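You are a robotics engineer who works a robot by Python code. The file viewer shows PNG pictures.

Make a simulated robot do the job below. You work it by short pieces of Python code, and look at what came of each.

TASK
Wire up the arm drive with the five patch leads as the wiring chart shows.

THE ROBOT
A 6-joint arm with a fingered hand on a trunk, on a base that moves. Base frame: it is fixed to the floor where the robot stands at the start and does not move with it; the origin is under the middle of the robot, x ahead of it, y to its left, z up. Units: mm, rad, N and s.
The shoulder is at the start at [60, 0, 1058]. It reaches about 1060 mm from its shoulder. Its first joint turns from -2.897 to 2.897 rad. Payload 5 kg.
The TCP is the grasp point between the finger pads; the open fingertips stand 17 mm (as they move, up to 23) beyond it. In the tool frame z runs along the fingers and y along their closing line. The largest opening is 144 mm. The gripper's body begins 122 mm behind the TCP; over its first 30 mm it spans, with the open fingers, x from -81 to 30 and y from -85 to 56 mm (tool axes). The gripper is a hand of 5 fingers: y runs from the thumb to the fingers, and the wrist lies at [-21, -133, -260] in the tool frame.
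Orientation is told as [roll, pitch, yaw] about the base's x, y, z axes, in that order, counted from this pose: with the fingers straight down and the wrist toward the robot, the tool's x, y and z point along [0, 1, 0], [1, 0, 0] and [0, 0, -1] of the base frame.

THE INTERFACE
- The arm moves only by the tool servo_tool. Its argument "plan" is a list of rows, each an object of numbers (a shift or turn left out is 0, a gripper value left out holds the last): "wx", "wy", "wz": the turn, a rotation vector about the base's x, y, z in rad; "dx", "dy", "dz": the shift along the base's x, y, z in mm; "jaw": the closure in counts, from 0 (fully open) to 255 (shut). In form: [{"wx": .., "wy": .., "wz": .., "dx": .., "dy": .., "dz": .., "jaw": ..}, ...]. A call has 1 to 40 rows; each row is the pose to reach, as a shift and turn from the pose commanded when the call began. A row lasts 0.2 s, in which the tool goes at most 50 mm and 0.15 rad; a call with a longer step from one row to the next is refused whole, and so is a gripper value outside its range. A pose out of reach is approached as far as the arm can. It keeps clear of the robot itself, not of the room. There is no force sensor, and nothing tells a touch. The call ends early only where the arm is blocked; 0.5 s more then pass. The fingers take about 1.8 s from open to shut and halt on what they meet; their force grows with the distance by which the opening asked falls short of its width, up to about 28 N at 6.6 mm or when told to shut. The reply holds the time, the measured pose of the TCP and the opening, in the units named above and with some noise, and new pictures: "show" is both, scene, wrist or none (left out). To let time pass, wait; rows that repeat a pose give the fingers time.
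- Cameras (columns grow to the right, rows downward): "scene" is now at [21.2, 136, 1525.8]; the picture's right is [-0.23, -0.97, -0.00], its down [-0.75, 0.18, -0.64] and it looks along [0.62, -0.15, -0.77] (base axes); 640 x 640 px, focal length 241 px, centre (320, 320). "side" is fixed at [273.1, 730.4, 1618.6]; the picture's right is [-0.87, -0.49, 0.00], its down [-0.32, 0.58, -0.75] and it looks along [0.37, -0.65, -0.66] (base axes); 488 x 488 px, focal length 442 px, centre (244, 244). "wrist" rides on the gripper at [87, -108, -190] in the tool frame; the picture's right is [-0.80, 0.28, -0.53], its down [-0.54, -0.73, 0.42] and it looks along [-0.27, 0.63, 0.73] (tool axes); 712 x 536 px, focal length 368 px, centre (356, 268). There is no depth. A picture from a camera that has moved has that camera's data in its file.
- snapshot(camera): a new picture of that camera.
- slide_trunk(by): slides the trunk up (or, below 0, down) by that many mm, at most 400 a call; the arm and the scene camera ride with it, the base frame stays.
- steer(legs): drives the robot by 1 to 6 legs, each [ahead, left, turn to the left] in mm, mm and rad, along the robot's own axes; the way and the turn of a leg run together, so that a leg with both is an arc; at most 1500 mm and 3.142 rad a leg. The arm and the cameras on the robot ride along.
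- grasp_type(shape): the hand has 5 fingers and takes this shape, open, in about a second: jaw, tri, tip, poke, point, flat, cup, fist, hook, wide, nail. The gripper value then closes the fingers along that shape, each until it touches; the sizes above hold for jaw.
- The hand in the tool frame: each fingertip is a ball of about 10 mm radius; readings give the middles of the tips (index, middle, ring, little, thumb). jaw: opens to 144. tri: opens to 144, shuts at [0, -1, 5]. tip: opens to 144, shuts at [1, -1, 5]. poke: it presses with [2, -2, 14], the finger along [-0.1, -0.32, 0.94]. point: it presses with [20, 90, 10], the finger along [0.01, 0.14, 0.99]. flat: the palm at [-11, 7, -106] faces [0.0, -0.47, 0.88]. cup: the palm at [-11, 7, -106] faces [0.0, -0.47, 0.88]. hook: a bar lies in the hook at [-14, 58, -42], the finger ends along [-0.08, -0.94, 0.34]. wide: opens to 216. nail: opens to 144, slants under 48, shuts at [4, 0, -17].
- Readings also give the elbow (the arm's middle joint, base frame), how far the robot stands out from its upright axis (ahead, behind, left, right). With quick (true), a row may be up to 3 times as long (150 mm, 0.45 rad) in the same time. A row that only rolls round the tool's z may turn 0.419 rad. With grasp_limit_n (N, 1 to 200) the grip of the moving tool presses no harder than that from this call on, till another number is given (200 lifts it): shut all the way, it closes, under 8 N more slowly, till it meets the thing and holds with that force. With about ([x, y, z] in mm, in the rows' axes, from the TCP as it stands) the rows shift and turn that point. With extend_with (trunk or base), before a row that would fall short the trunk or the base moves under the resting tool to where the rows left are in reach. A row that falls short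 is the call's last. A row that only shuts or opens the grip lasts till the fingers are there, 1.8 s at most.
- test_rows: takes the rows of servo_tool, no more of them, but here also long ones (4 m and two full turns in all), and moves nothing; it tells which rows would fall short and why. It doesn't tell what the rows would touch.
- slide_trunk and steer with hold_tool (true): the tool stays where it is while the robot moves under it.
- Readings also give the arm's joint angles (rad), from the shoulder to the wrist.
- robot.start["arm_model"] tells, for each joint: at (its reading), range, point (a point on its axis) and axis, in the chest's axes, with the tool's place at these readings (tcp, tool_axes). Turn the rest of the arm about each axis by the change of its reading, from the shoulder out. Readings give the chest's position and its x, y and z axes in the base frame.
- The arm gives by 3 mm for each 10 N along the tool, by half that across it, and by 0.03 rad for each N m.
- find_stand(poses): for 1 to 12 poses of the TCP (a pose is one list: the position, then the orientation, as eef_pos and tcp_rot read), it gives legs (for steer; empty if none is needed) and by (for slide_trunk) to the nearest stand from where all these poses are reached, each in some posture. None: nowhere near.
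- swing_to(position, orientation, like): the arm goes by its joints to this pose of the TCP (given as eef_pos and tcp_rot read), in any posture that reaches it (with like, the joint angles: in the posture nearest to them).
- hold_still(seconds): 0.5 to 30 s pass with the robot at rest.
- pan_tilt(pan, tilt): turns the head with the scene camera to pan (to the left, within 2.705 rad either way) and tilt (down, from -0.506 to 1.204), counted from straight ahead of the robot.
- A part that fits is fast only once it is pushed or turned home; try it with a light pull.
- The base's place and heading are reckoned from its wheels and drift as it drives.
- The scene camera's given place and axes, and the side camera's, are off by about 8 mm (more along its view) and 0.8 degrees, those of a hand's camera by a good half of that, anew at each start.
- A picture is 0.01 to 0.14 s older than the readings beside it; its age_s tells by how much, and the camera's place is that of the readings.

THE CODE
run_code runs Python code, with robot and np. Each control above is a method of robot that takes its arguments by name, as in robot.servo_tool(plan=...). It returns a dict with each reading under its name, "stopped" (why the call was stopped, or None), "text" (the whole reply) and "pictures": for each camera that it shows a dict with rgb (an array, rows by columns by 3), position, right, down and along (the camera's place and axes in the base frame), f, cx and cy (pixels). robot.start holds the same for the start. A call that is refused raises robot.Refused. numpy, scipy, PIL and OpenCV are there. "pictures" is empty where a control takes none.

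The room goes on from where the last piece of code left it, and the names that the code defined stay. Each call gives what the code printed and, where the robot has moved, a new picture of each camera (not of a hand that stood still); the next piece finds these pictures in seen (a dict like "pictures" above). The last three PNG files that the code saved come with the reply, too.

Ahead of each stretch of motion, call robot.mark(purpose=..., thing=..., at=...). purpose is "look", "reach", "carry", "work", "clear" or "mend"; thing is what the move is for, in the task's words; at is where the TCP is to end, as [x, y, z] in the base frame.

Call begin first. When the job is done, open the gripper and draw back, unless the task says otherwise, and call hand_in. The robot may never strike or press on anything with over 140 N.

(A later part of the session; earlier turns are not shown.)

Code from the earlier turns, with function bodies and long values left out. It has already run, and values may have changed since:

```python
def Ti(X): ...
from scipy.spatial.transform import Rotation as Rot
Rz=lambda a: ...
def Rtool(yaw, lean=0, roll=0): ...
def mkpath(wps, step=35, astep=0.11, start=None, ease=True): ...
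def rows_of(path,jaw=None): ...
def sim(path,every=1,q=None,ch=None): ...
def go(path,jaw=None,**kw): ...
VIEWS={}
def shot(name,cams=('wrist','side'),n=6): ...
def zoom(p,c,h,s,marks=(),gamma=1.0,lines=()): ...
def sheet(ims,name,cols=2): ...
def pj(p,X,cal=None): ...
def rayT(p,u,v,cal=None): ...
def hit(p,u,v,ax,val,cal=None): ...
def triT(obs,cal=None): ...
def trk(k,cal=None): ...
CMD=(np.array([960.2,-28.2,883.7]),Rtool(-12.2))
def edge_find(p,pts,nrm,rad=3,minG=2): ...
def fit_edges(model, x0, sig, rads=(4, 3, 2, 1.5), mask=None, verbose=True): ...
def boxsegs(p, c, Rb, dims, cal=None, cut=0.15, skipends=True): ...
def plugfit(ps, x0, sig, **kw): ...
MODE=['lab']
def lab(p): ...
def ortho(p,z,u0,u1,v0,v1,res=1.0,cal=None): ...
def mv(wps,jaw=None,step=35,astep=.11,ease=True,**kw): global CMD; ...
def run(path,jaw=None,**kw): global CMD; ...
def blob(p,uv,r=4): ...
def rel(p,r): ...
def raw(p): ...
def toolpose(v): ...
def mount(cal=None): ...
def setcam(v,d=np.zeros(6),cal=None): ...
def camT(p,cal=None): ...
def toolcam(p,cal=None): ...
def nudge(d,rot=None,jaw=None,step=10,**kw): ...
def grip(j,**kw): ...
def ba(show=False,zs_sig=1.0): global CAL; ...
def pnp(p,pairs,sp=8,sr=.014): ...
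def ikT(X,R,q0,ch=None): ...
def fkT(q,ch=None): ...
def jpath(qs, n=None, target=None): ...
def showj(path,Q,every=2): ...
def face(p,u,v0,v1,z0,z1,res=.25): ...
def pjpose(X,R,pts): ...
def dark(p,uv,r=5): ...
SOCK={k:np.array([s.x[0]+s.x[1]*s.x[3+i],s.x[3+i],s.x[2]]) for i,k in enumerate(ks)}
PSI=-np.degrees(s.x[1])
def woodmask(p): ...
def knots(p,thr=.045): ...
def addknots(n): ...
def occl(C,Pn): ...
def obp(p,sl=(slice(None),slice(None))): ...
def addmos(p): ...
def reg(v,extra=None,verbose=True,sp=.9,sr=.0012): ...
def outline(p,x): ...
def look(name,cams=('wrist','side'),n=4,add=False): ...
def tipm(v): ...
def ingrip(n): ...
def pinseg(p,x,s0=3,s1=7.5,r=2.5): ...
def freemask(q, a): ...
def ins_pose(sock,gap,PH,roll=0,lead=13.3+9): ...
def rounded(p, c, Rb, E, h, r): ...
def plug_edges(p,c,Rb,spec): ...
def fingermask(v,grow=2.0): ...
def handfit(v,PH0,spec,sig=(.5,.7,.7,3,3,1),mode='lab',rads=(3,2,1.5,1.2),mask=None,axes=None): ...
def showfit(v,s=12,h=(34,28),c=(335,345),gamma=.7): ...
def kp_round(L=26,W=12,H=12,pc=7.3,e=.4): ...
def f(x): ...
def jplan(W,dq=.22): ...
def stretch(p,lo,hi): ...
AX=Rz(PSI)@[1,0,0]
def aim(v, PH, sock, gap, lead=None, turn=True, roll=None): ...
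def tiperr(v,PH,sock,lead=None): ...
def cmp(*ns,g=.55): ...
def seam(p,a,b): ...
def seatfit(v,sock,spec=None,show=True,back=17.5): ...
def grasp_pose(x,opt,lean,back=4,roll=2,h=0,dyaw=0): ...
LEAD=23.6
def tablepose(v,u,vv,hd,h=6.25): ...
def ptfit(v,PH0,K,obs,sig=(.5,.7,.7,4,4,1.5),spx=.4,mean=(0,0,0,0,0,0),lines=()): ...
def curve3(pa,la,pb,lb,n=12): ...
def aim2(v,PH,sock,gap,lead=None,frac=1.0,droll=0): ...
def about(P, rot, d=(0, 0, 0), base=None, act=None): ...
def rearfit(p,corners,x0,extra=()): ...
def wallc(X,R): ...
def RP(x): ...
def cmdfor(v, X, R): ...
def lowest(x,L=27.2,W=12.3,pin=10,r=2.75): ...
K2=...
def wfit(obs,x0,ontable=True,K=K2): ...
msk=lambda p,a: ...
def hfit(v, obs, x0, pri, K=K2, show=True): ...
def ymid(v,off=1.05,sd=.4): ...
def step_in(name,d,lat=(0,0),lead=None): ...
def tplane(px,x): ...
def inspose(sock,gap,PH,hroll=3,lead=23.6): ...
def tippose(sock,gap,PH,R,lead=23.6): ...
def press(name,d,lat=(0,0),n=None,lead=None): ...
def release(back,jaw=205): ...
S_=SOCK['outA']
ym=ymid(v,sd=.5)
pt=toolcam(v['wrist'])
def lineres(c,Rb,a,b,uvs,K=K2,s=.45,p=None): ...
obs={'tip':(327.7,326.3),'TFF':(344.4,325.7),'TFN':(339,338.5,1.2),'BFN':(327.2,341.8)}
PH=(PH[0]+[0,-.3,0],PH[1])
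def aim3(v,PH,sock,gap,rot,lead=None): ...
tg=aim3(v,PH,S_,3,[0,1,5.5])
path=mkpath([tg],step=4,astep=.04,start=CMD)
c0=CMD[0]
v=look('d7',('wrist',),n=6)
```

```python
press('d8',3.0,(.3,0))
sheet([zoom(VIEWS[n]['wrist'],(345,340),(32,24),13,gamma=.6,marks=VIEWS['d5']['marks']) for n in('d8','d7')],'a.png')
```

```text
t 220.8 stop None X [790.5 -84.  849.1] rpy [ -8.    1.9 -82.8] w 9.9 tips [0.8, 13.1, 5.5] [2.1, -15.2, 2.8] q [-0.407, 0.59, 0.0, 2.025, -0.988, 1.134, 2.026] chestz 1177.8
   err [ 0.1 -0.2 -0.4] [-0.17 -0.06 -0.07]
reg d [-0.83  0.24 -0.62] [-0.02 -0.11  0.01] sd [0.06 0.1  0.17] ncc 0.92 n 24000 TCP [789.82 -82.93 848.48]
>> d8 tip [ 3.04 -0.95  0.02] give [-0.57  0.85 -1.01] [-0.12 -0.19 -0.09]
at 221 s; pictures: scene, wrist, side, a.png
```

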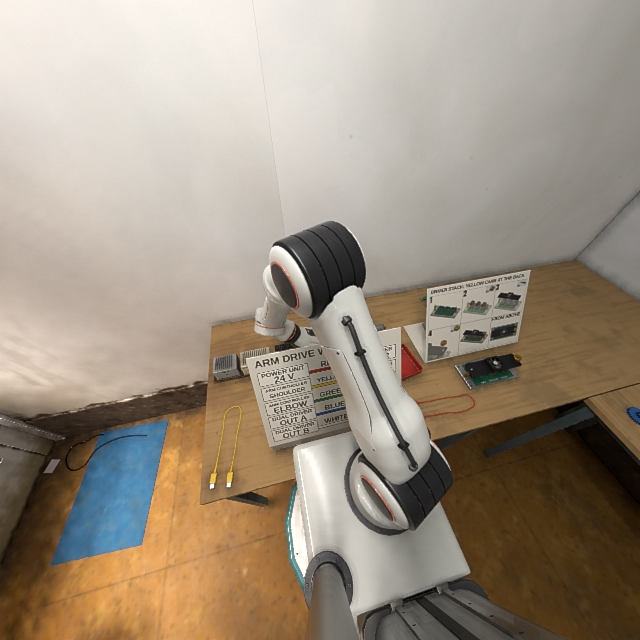

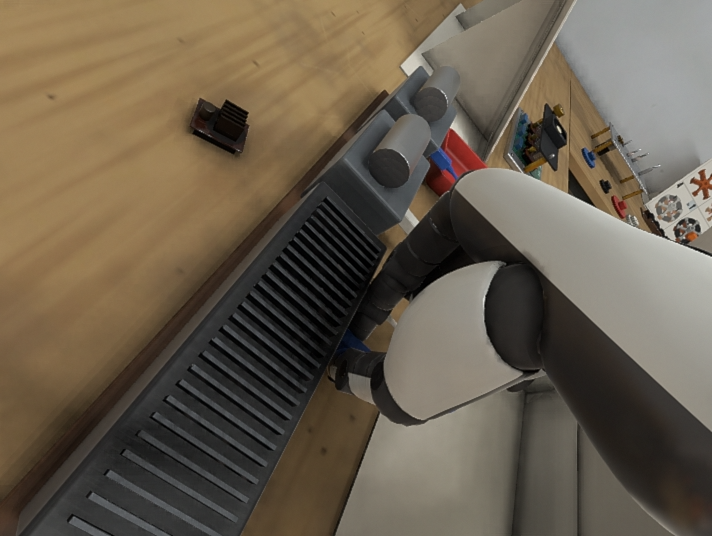

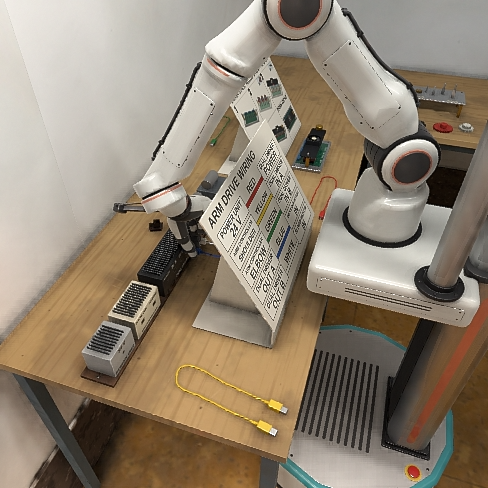

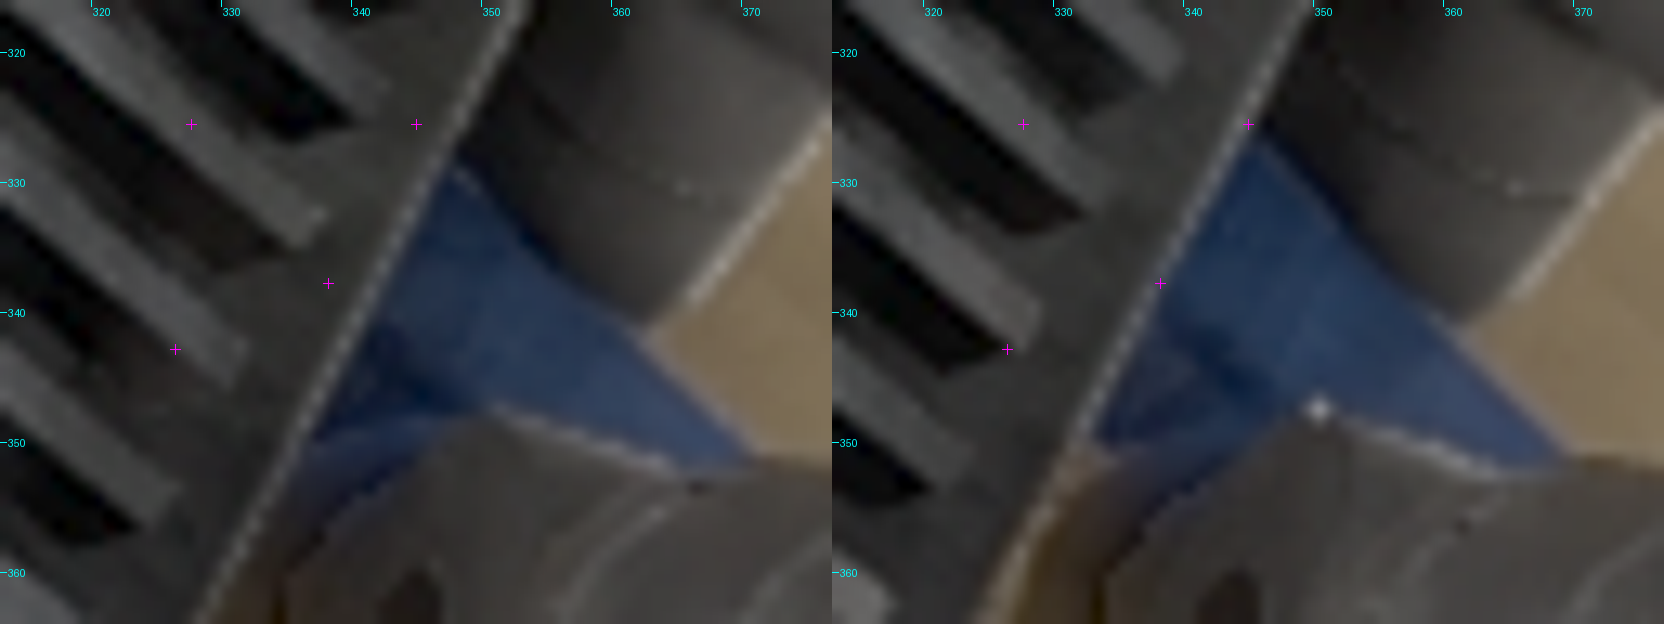

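```python
v=VIEWS['d8']
a=about(S_,[0,.6,-2],AX*4.2+[0,.3,0],act=v['tp'][0])
mv([a],step=1.5,astep=.05,ease=False)
v=look('d9',('wrist',),n=6);v['cmd']=CMD;print(tiperr(v,PH,S_),v['tp'][0]-CMD[0],np.degrees(Rot.from_matrix(v['tp'][1]@CMD[1].T).as_rotvec()).round(2))
sheet([zoom(VIEWS[n]['wrist'],(350,340),(32,24),13,gamma=.6,marks=VIEWS['d5']['marks']) for n in('d9','d8')],'a.png')
```

```text
t 221.9 stop None X [791.5 -83.5 848.6] rpy [ -8.5   1.8 -85.3] w 8.4 tips [2.4, 13.0, 6.0] [0.9, -13.7, 3.1] q [-0.401, 0.609, 0.0, 1.99, -0.969, 1.175, 2.007] chestz 1177.4
   err [-3.2 -0.8 -1.1] [-0.29 -0.09 -0.46]
reg d [-1.13  0.54 -0.3 ] [-0.08 -0.03  0.03] sd [0.06 0.08 0.12] ncc 0.92 n 22974 TCP [791.24 -82.53 848.35]
[ 4.31 -1.53 -0.39] [-3.44  0.19 -1.36] [-0.45 -0.07 -0.36]
at 222 s; pictures: scene, wrist, side, a.png
```

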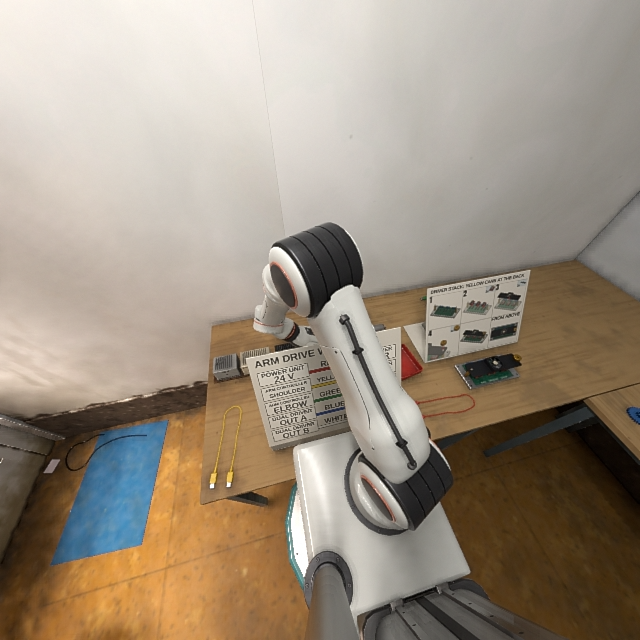

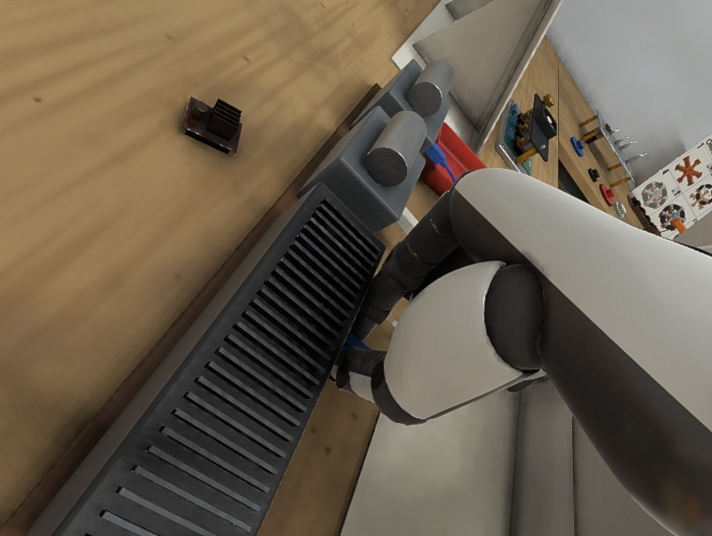

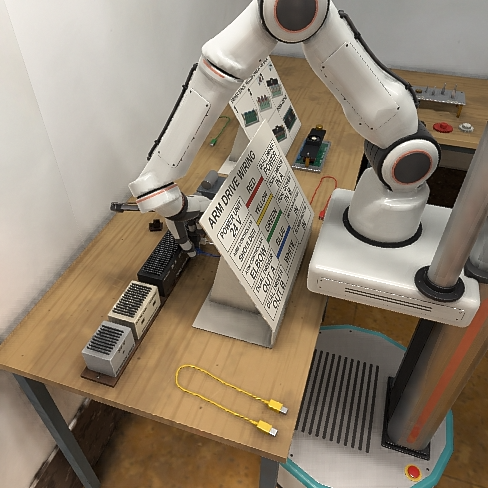

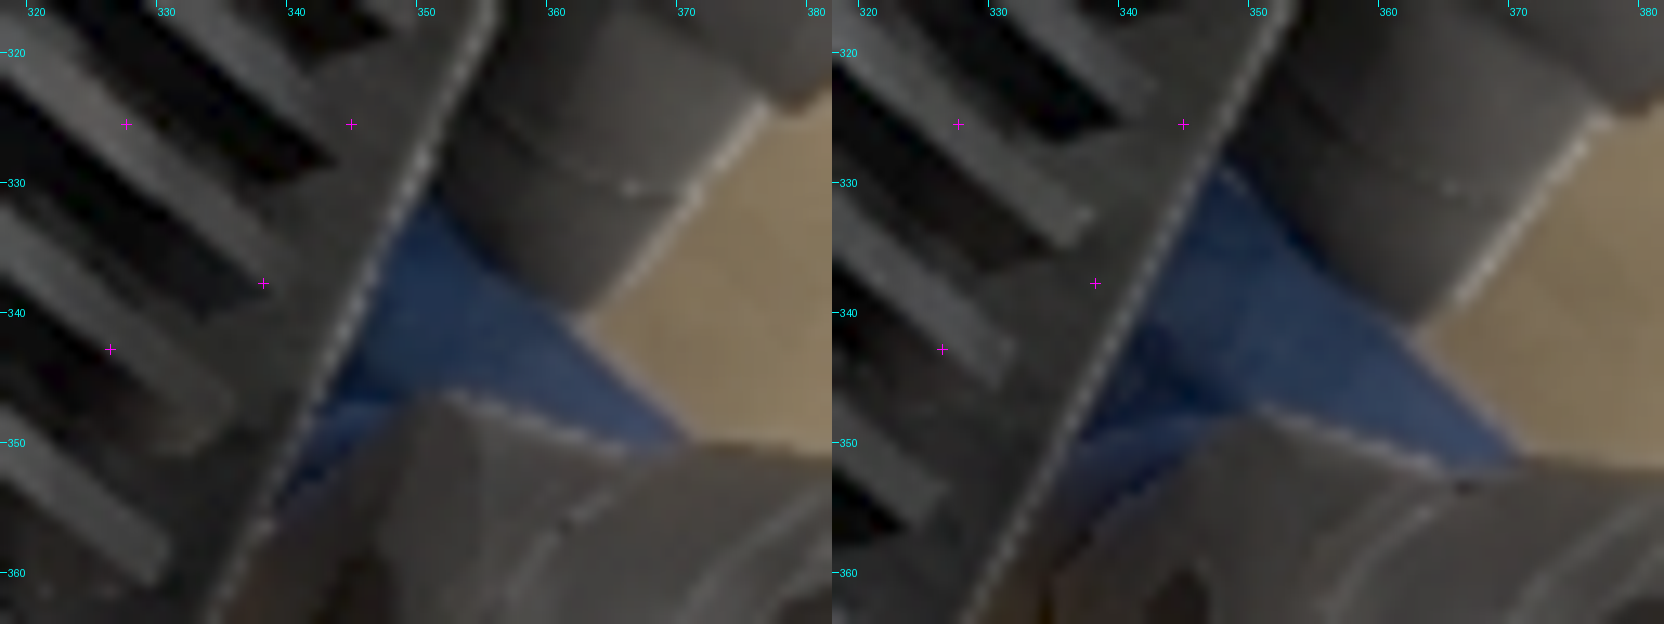

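```python
press('d10',3.2,(-1.1,0))
sheet([zoom(VIEWS[n]['wrist'],(350,340),(32,24),13,gamma=.6,marks=VIEWS['d5']['marks']) for n in('d10','d9')],'a.png')
```

```text
t 222.6 stop None X [793.4 -83.8 848.9] rpy [ -8.7   1.5 -85.4] w 8.3 tips [2.4, 13.0, 6.0] [0.5, -14.3, 2.0] q [-0.401, 0.613, 0.0, 1.986, -0.969, 1.178, 2.009] chestz 1176.8
   err [-4.5 -0.  -0.8] [-0.64 -0.   -0.62]
reg d [-0.66  0.44 -0.06] [-0.03 -0.07  0.07] sd [0.06 0.08 0.12] ncc 0.92 n 22998 TCP [791.84 -82.63 848.39]
>> d10 tip [ 4.89 -1.72 -0.33] give [-6.05  1.15 -1.31] [-0.53 -0.1  -0.58]
at 223 s; pictures: scene, wrist, side, a.png
```

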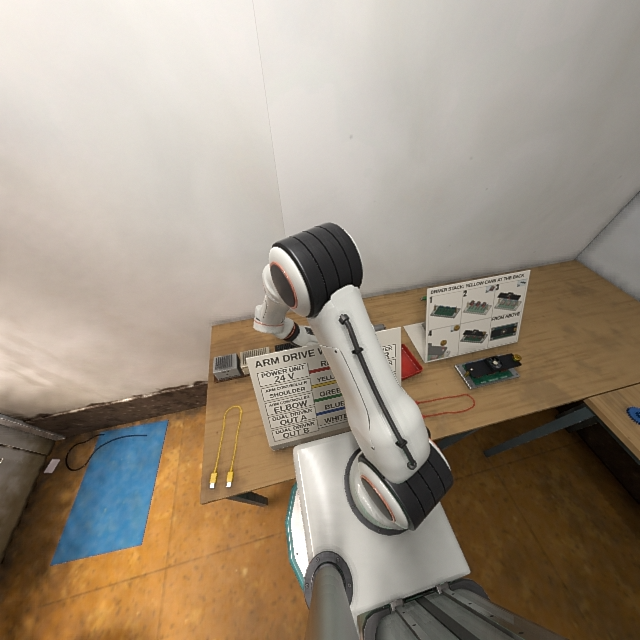

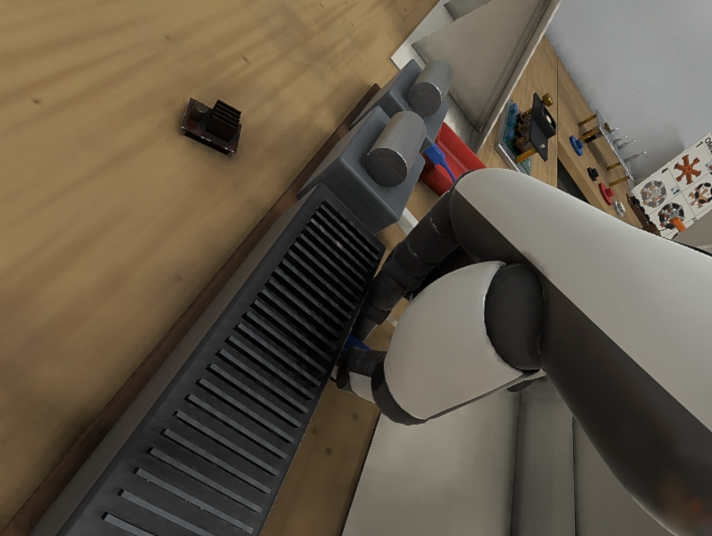

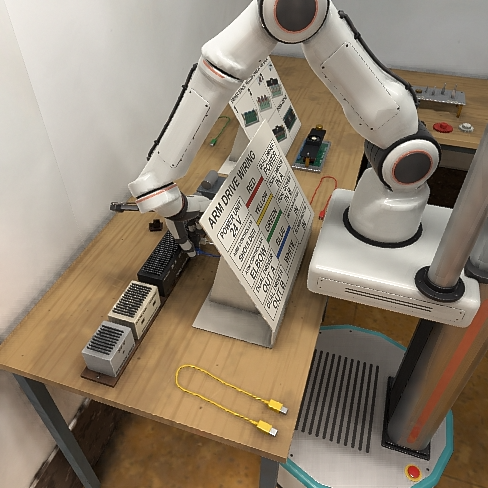

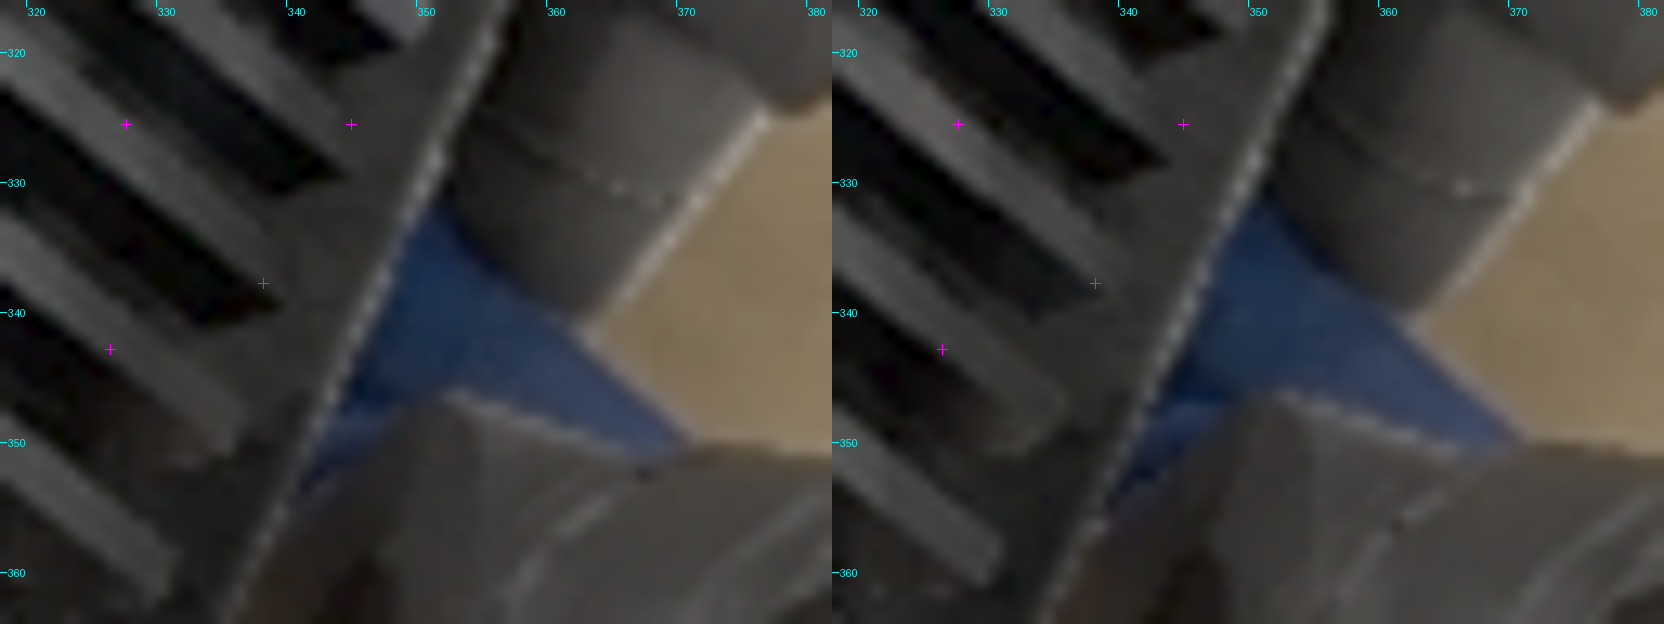

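```python
run((CMD,[(CMD[0]-AX*3.5,CMD[1]),(CMD[0]-AX*6.8,CMD[1])]))
v=look('d11',('wrist',),n=3);v['cmd']=CMD;print(v['tp'][0]-CMD[0])
grip(212)
Ri=Rtool(-89.5,-5,1);Xr=S_-AX*(19.6+4.5)-Ri@[1,-1,4.5]
tg=cmdfor(v,Xr,Ri);tg=(tg[0]+(v['tp'][0]-v['cmd'][0]-[1.4,1.4,-.7]),tg[1]);print(tg[0]-CMD[0])
mv([tg],step=4,astep=.05)
v=look('d12',('wrist',),n=6);v['cmd']=CMD;print(v['tp'][0]-Xr)
xs=np.r_[S_-AX*19.6,PSI,0,0,27.2,12,12.2]
msk2=lambda p,a:(a[:,0]>352)&(a[:,1]<tipm(v)[1][1]-20)&(np.linalg.norm(a-tipm(v)[0],axis=1)>15)
MODE[0]='chroma';xs2,_=plugfit([v['wrist']],xs,[2,1,.3,4,1.5,8,.05,.2,.2],rads=(3,2,1.5),mask=msk2);print('behind face',(S_-xs2[:3])@AX)
zoom(v['wrist'],(355,345),(36,28),13,gamma=.6,lines=outline(v['wrist'],xs2),marks=tipm(v)).save('a.png')
```

```text
t 223.3 stop None X [791.5 -84.  850.5] rpy [ -8.3   1.8 -85.3] w 8.3 tips [2.4, 13.0, 6.0] [1.0, -13.9, 3.4] q [-0.401, 0.602, 0.0, 2.0, -0.97, 1.166, 2.018] chestz 1178.6
   err [ 0.4 -0.1  0.8] [-0.27 -0.31 -0.46]
reg d [-0.52  0.92 -1.14] [-0.16 -0.01  0.11] sd [0.06 0.08 0.13] ncc 0.92 n 23293 TCP [791.36 -82.89 848.84]
[ 0.27  0.95 -0.87]
t 224.8 stop None X [792.4 -81.2 850.5] rpy [ -8.3   2.  -85. ] w 31.3 tips [-0.1, 22.8, 4.9] [-0.2, -24.1, 4.6] q [-0.403, 0.602, 0.0, 1.998, -0.969, 1.166, 2.012] chestz 1178.6
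   err [1.3 2.7 0.8] [-0.09 -0.36 -0.18]
[-6.53 -2.36 -2.47]
t 226.0 stop None X [785.6 -85.5 847.9] rpy [ -5.    1.1 -89.3] w 24.3 tips [-0.8, 22.0, 6.3] [-0.2, -24.1, 4.6] q [-0.412, 0.592, 0.0, 2.032, -0.974, 1.152, 2.138] chestz 1178.6
   err [1.1 0.7 0.7] [-0.27 -0.29  0.  ]
reg d [-0.46  1.8  -0.65] [-0.07 -0.06  0.03] sd [0.05 0.1  0.12] ncc 0.91 n 23263 TCP [785.91 -84.09 847.91]
[-0.05  0.72  1.37]
fit [790.95 -81.67 841.97  -1.73   0.31  12.39  27.2   11.99  12.19] n 14 med px 0.07
behind face 19.682998207625886
at 226 s; pictures: scene, wrist, side, a.png
```

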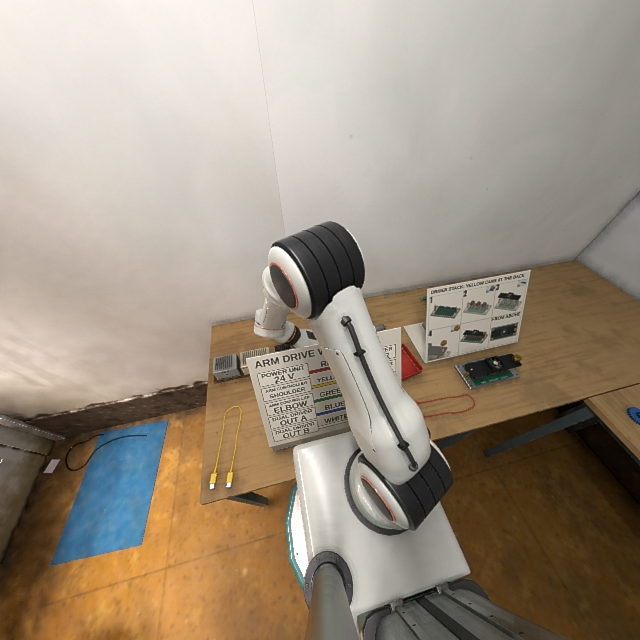

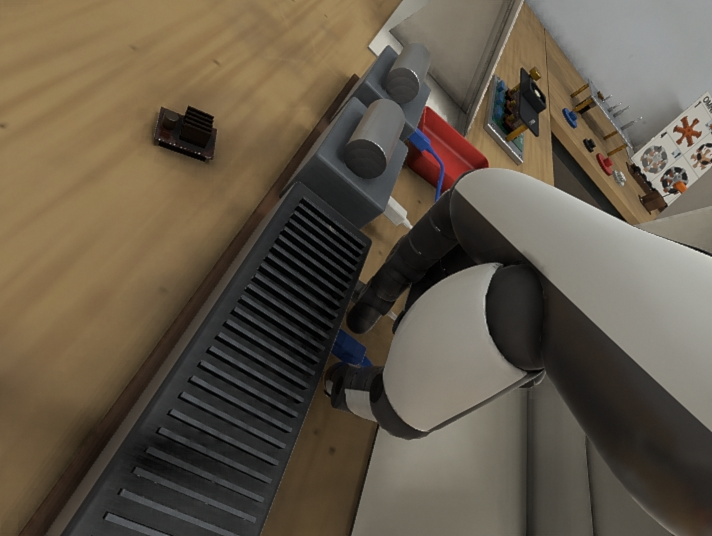

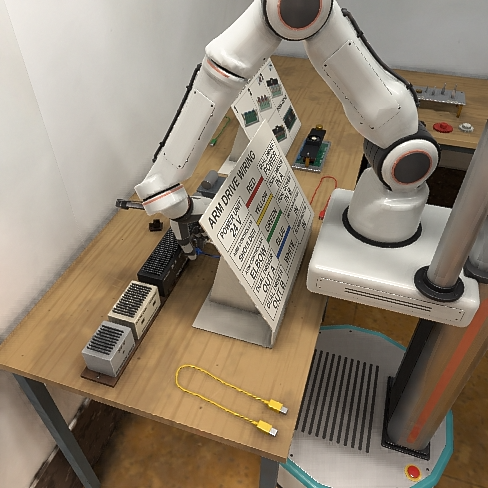

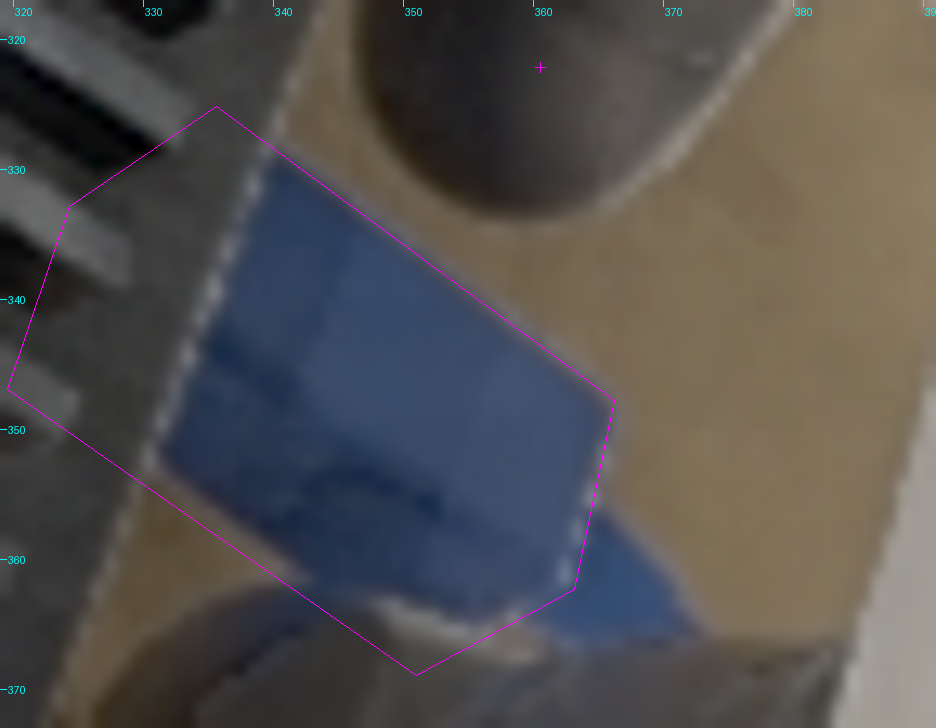

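```python
run((CMD,[(CMD[0]+[0,.5,-1.1],CMD[1])]))
grip(255,grasp_limit_n=200)
v=look('d13',('wrist',),n=4);v['cmd']=CMD;X,R=v['tp']
PH=(R.T@(S_-AX*19.7-X),R.T@Rz(PSI));print(PH[0],v['tp'][0]-CMD[0])
press('d14',7.5,(-.4,0))
sheet([zoom(VIEWS[n]['wrist'],(350,340),(32,24),13,gamma=.6) for n in('d14','d13')],'a.png')
```

```text
t 226.6 stop None X [786.8 -84.6 847.8] rpy [ -5.2   1.1 -89.3] w 25.5 tips [-0.8, 22.0, 6.3] [-0.2, -24.1, 4.6] q [-0.412, 0.597, 0.0, 2.028, -0.974, 1.154, 2.138] chestz 1178.6
   err [2.3 1.1 1.7] [-0.33 -0.18  0.  ]
t 228.3 stop None X [787.  -84.9 846.9] rpy [ -5.2   1.2 -89.3] w 8.6 tips [2.6, 12.2, 5.4] [-0.9, -14.7, 3.3] q [-0.41, 0.597, 0.0, 2.028, -0.972, 1.15, 2.135] chestz 1178.6
   err [2.4 0.8 0.8] [-0.21 -0.17  0.  ]
reg d [-0.43  0.55 -1.23] [-0.07 -0.02  0.03] sd [0.05 0.1  0.12] ncc 0.91 n 23035 TCP [786.8  -84.88 845.83]
[ 4.5  -1.08  3.47] [ 2.24  0.82 -0.31]
t 229.5 stop None X [789.  -85.7 845.4] rpy [ -5.4   1.2 -89.4] w 7.7 tips [1.7, 12.9, 5.5] [-1.7, -13.9, 3.2] q [-0.407, 0.606, 0.0, 2.014, -0.97, 1.159, 2.124] chestz 1178.0
   err [-3.   0.3 -0.7] [-0.21  0.11 -0.1 ]
reg d [ 0.04  0.26 -0.14] [-0.11 -0.04  0.03] sd [0.05 0.1  0.13] ncc 0.91 n 23037 TCP [788.77 -85.24 845.61]
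>> d14 tip [ 5.86 -0.36 -0.35] give [-3.29  0.8  -0.54] [-0.37  0.13 -0.11]
at 230 s; pictures: scene, wrist, side, a.png
```

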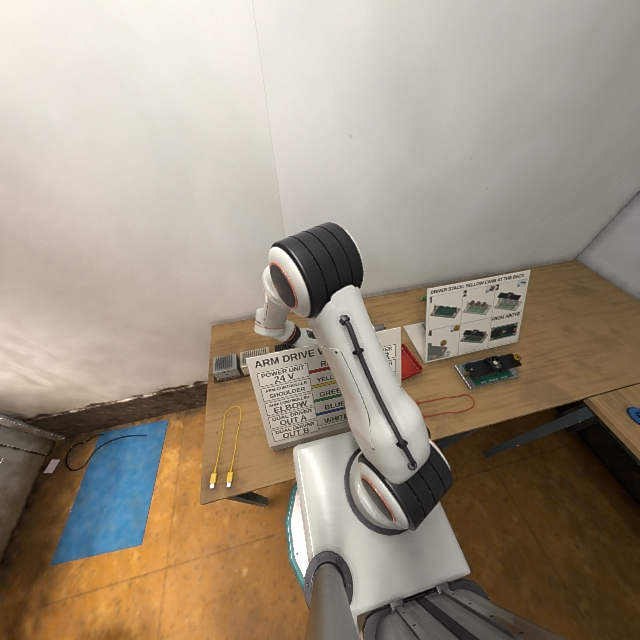

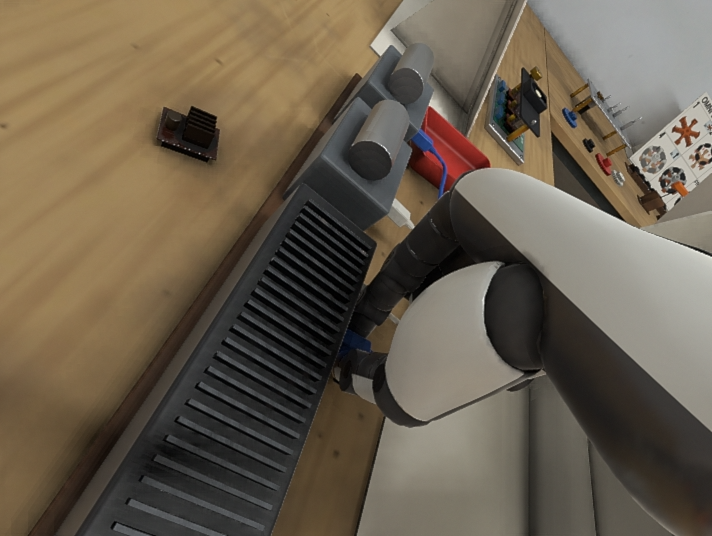

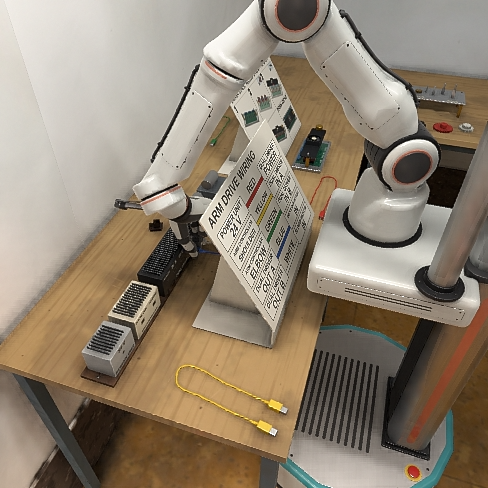

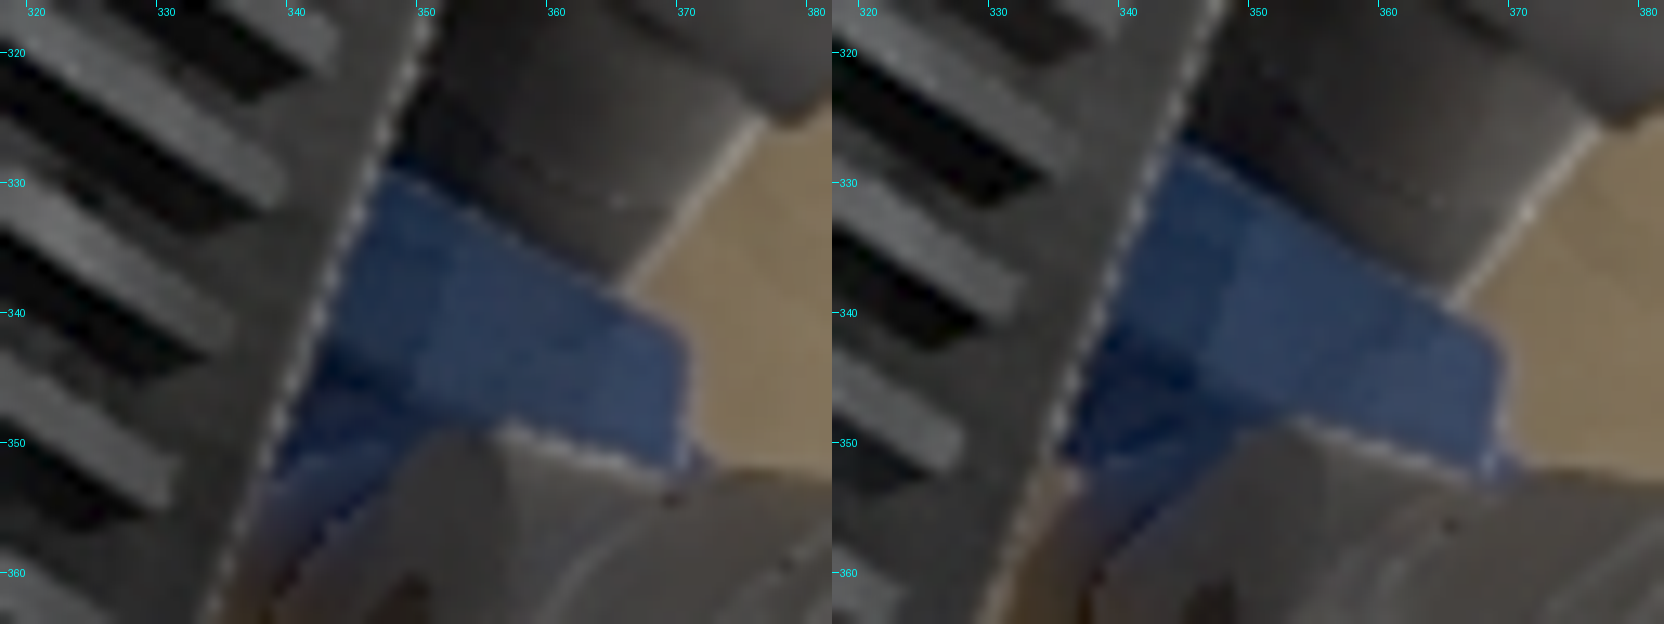

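```python
def rearu(v,px,sock,h=5.6):
    P=hit(v['wrist'],*px,2,sock[2]+h);return round(float((sock-P)@AX),2)
def rearfind(v,row,x0=360,x1=395):
    # column where the plug's colour ends along a pixel row
    L=lab(v['wrist']);g=np.linalg.norm(np.diff(L[row-1:row+1,x0:x1].mean(0),axis=0),axis=1);i=int(g.argmax());a=slice(max(0,i-2),i+3);return x0+1+(g[a]*np.arange(len(g))[a]).sum()/g[a].sum(),row
press('d15',2.2)
MODE[0]='chroma'
for n,s,row,a,b in [('d12','outA',352,360,370),('d13','outA',346,364,376),('d14','outA',346,364,376),('d15','outA',346,364,376),('z0','outB',347,365,376),('z11','outB',347,365,376),('a15','m1',344,364,372),('a16','m1',344,362,372),('c13','m2',342,380,392),('c14','m2',342,380,392)]:
    px=rearfind(VIEWS[n],row,a,b);print(n,np.round(px,1),rearu(VIEWS[n],px,SOCK[s]))
```

```text
t 230.3 stop None X [790.2 -86.9 846. ] rpy [ -5.6   1.1 -89.5] w 7.7 tips [1.7, 12.9, 5.5] [-1.7, -13.9, 3.2] q [-0.405, 0.611, 0.0, 2.007, -0.97, 1.162, 2.121] chestz 1178.0
   err [-4.  -0.9 -0.1] [-0.33  0.23 -0.22]
reg d [-0.43  1.18 -0.74] [-0.06 -0.07  0.06] sd [0.05 0.1  0.14] ncc 0.91 n 23033 TCP [789.93 -85.14 844.97]
>> d15 tip [ 7.01 -0.31 -1.03] give [-4.33  0.88 -1.17] [-0.43  0.21 -0.2 ]
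d12 [365.4 352. ] 33.3
d13 [369.5 346. ] 32.8
d14 [370.6 346. ] 31.58
d15 [371.2 346. ] 30.47
z0 [371.3 347. ] 32.02
z11 [370.3 347. ] 31.84
a15 [368.5 344. ] 31.7
a16 [367.1 344. ] 32.38
c13 [387.7 342. ] 32.33
c14 [386.3 342. ] 32.37
at 230 s; pictures: scene, wrist, side
```

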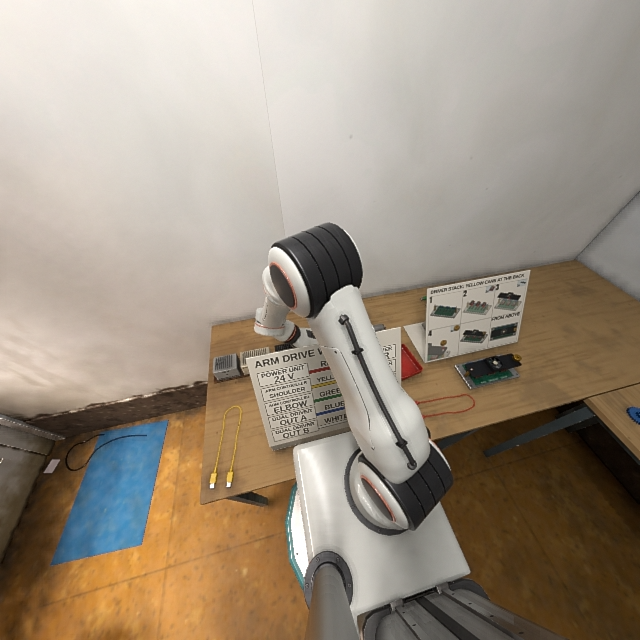

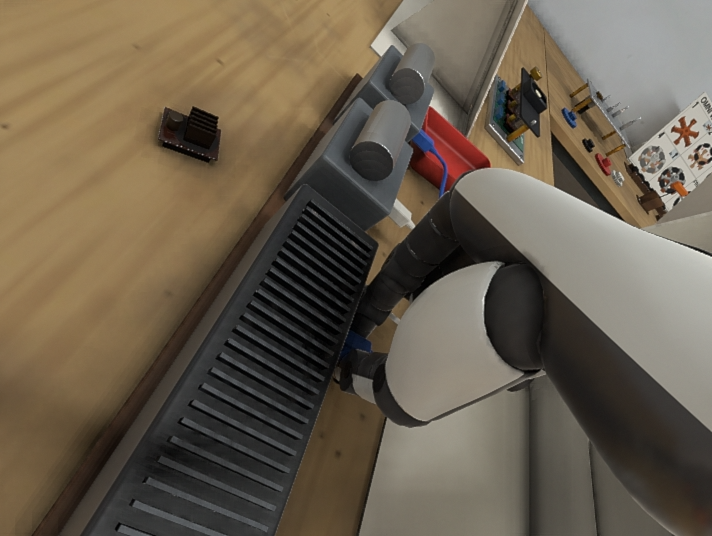

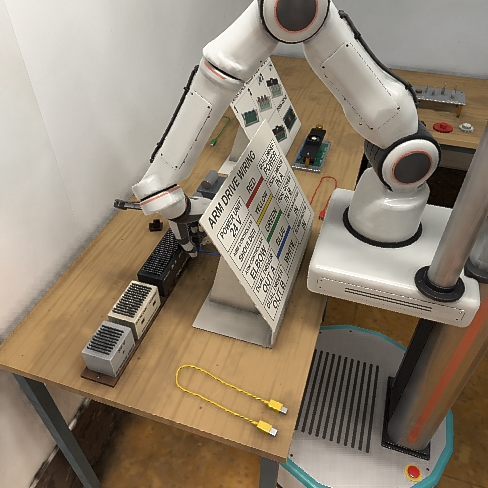

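```python
def edgefind(v,sock,ztop,dv=(25,70),rad=5):
    # offset (mm along AX) of the device's top front edge from the socket plane, seen left of the hand
    p=v['wrist'];LV=Rz(PSI)[:,1];P=np.array([sock+LV*t+[0,0,ztop-sock[2]] for t in np.linspace(*dv,25)]);q=pj(p,P);d=q[-1]-q[0];n=np.array([d[1],-d[0]])/np.linalg.norm(d)
    MODE[0]='chroma';e,ok=edge_find(p,q,np.tile(n,(len(q),1)),rad)
    us=np.array([(sock-hit(p,*a,2,ztop))@AX for a in e[ok]]);return round(float(np.median(us)),2),round(float(us.std()),2)
for n,s,row,a,b,dv in [('d12','outA',352,360,370,(25,60)),('d13','outA',346,364,376,(25,60)),('d14','outA',346,364,376,(25,60)),('d15','outA',346,364,376,(25,60)),('z0','outB',347,365,376,(25,60)),('z2','outB',347,365,376,(25,60)),('z8','outB',347,365,376,(25,60)),('z9','outB',347,365,376,(25,60)),('z10','outB',346,365,376,(25,60)),('z11','outB',347,365,376,(25,60)),('a13','m1',344,364,372,(22,36)),('a14','m1',344,364,372,(22,36)),('a15','m1',344,364,372,(22,36)),('a16','m1',344,362,372,(22,36)),('c12','m2',342,380,392,(28,38)),('c13','m2',342,380,392,(28,38)),('c14','m2',342,380,392,(28,38))]:
    MODE[0]='chroma';px=rearfind(VIEWS[n],row,a,b);r_=rearu(VIEWS[n],px,SOCK[s]);e=edgefind(VIEWS[n],SOCK[s],868,dv);print(n,r_,e,round(r_-e[0],2))
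sheet([zoom(VIEWS[n]['wrist'],(350,340),(32,24),13,gamma=.6) for n in('d15','d14')],'a.png')
```

```text
d12 33.3 (-0.09, 0.24) 33.39
d13 32.8 (-0.08, 0.31) 32.88
d14 31.58 (0.06, 0.45) 31.52
d15 30.47 (-0.05, 0.31) 30.52
z0 32.02 (0.17, 0.41) 31.85
z2 36.57 (0.22, 0.11) 36.35
z8 33.29 (0.06, 0.45) 33.23
z9 31.53 (0.1, 0.36) 31.43
z10 31.23 (0.11, 0.6) 31.12
z11 31.84 (0.11, 0.49) 31.73
a13 33.27 (0.6, 0.37) 32.67
a14 32.28 (0.58, 0.31) 31.7
a15 31.7 (0.65, 0.24) 31.05
a16 32.38 (0.49, 0.22) 31.89
c12 34.55 (0.34, 0.07) 34.21
c13 32.33 (0.05, 0.61) 32.28
c14 32.37 (0.09, 0.25) 32.28
at 230 s; pictures: a.png
```

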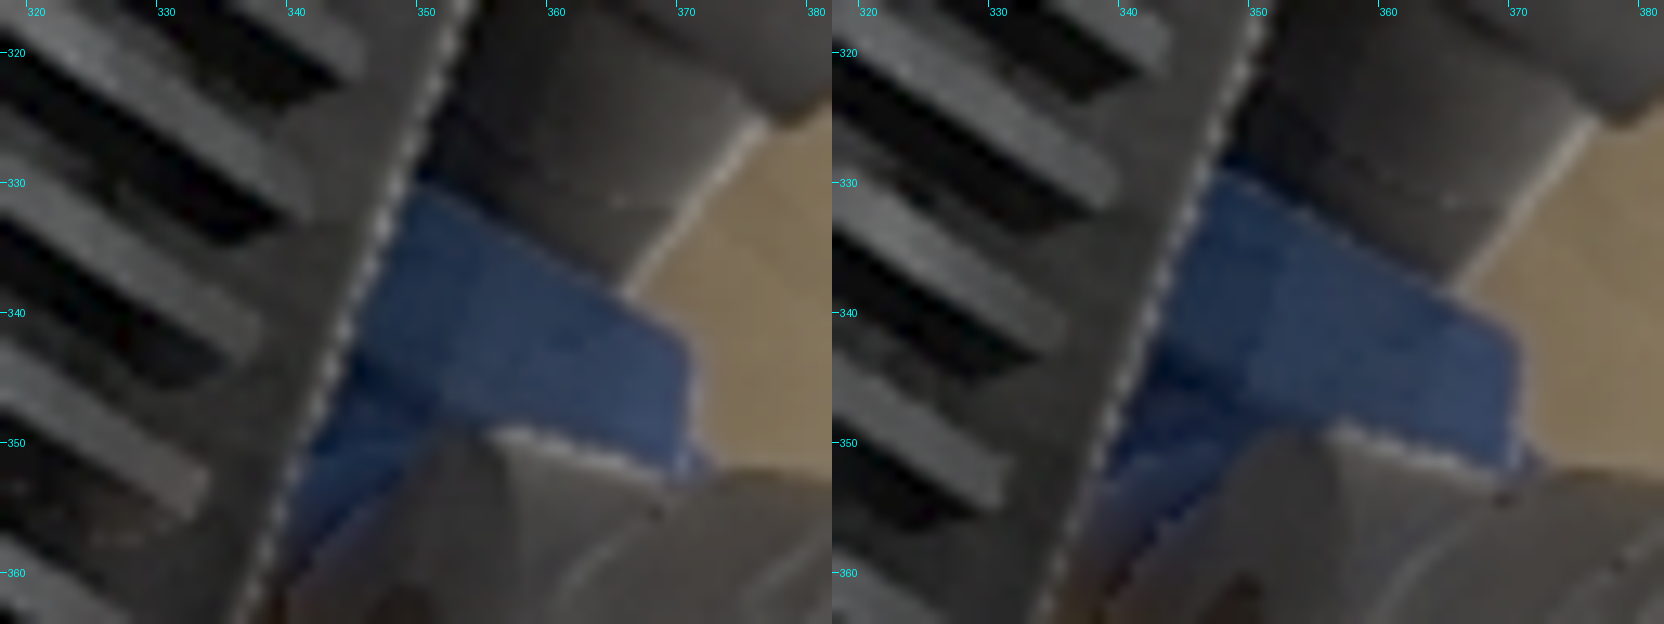

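```python
def depth(n,s,row,a,b,dv=(25,60),h=5.6):
    MODE[0]='chroma';px=rearfind(VIEWS[n],row,a,b);r_=rearu(VIEWS[n],px,SOCK[s],h);e=edgefind(VIEWS[n],SOCK[s],868,dv);print(n,'rear',r_,'edge',e,'=>',round(r_-e[0],2))
press('d16',1.6,(0,.8));depth('d16','outA',346,364,376)
```

```text
t 230.9 stop None X [791.6 -87.6 845.6] rpy [ -5.6   1.1 -89.5] w 7.4 tips [1.0, 12.8, 6.2] [-1.8, -14.6, 2.9] q [-0.403, 0.611, 0.0, 2.007, -0.97, 1.162, 2.115] chestz 1178.0
   err [-4.2 -1.6 -1.3] [-0.33  0.23 -0.22]
reg d [-0.7   1.22 -0.33] [-0.06 -0.09 -0.  ] sd [0.05 0.1  0.13] ncc 0.91 n 23146 TCP [790.21 -85.54 845.47]
>> d16 tip [ 7.29 -0.7  -0.55] give [-5.65  0.46 -1.47] [-0.4   0.25 -0.17]
d16 rear 30.42 edge (-0.0, 0.46) => 30.42
at 231 s; pictures: scene, wrist, side
```

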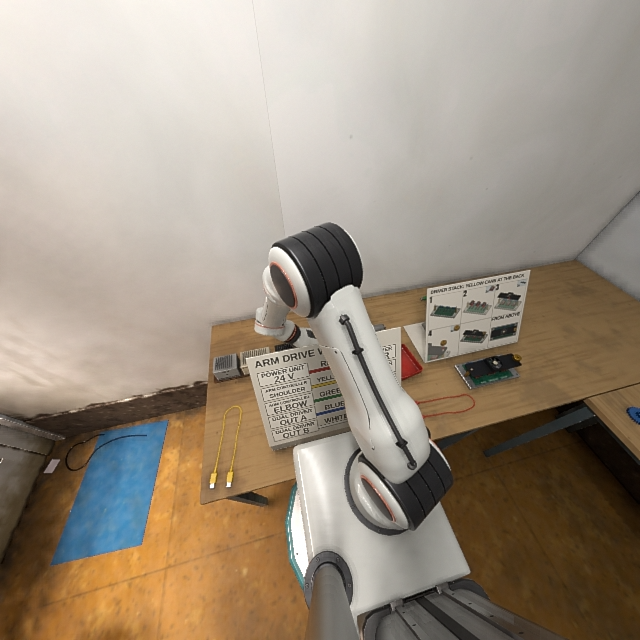

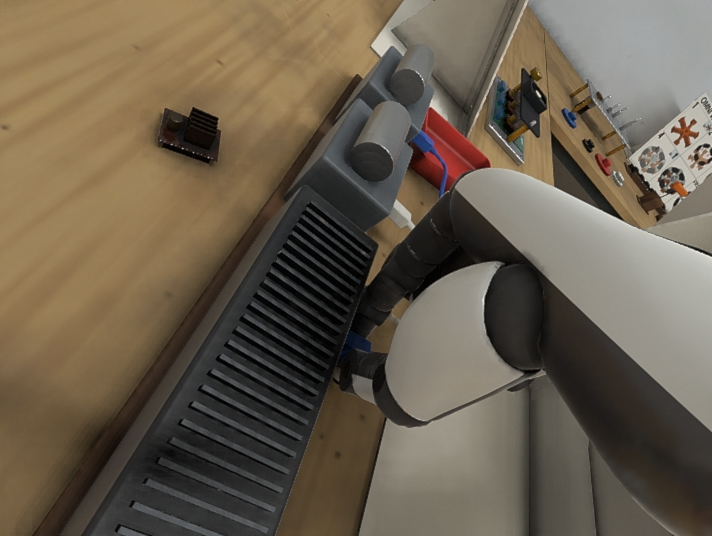

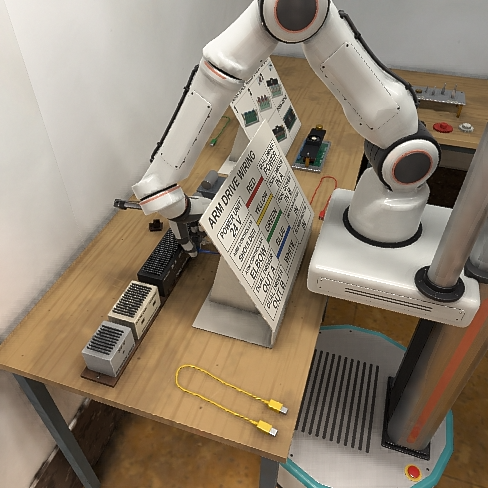

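```python
press('d17',-8.8,(0,-.3),n=3);depth('d17','outA',346,364,376)
ims=[zoom(VIEWS['c2']['wrist'],(390,60),(40,40),11,gamma=.8),zoom(VIEWS['c10']['wrist'] if False else VIEWS['c9']['wrist'],(255,25),(40,25),11,gamma=.8)]
p=VIEWS['L1']['wrist'];ims+=[face(p,810,-60,50,822,866,.13),face(p,808.6,90,200,822,866,.13)]
sheet(ims,'a.png')
```

```text
t 231.6 stop None X [789.8 -86.  846.2] rpy [ -5.2   1.3 -89.3] w 7.5 tips [1.0, 12.8, 6.2] [0.0, -14.4, 2.5] q [-0.408, 0.599, 0.0, 2.023, -0.972, 1.15, 2.131] chestz 1178.0
   err [ 2.7  0.1 -0.4] [-0.15 -0.12  0.  ]
reg d [-0.4   0.92 -0.86] [-0.1  -0.04  0.01] sd [0.05 0.1  0.13] ncc 0.91 n 23231 TCP [788.52 -85.13 845.79]
>> d17 tip [ 5.62 -0.19 -0.06] give [ 1.46  0.95 -0.86] [-0.28 -0.1   0.03]
d17 rear 30.75 edge (0.01, 0.41) => 30.74
at 232 s; pictures: scene, wrist, side, a.png
```

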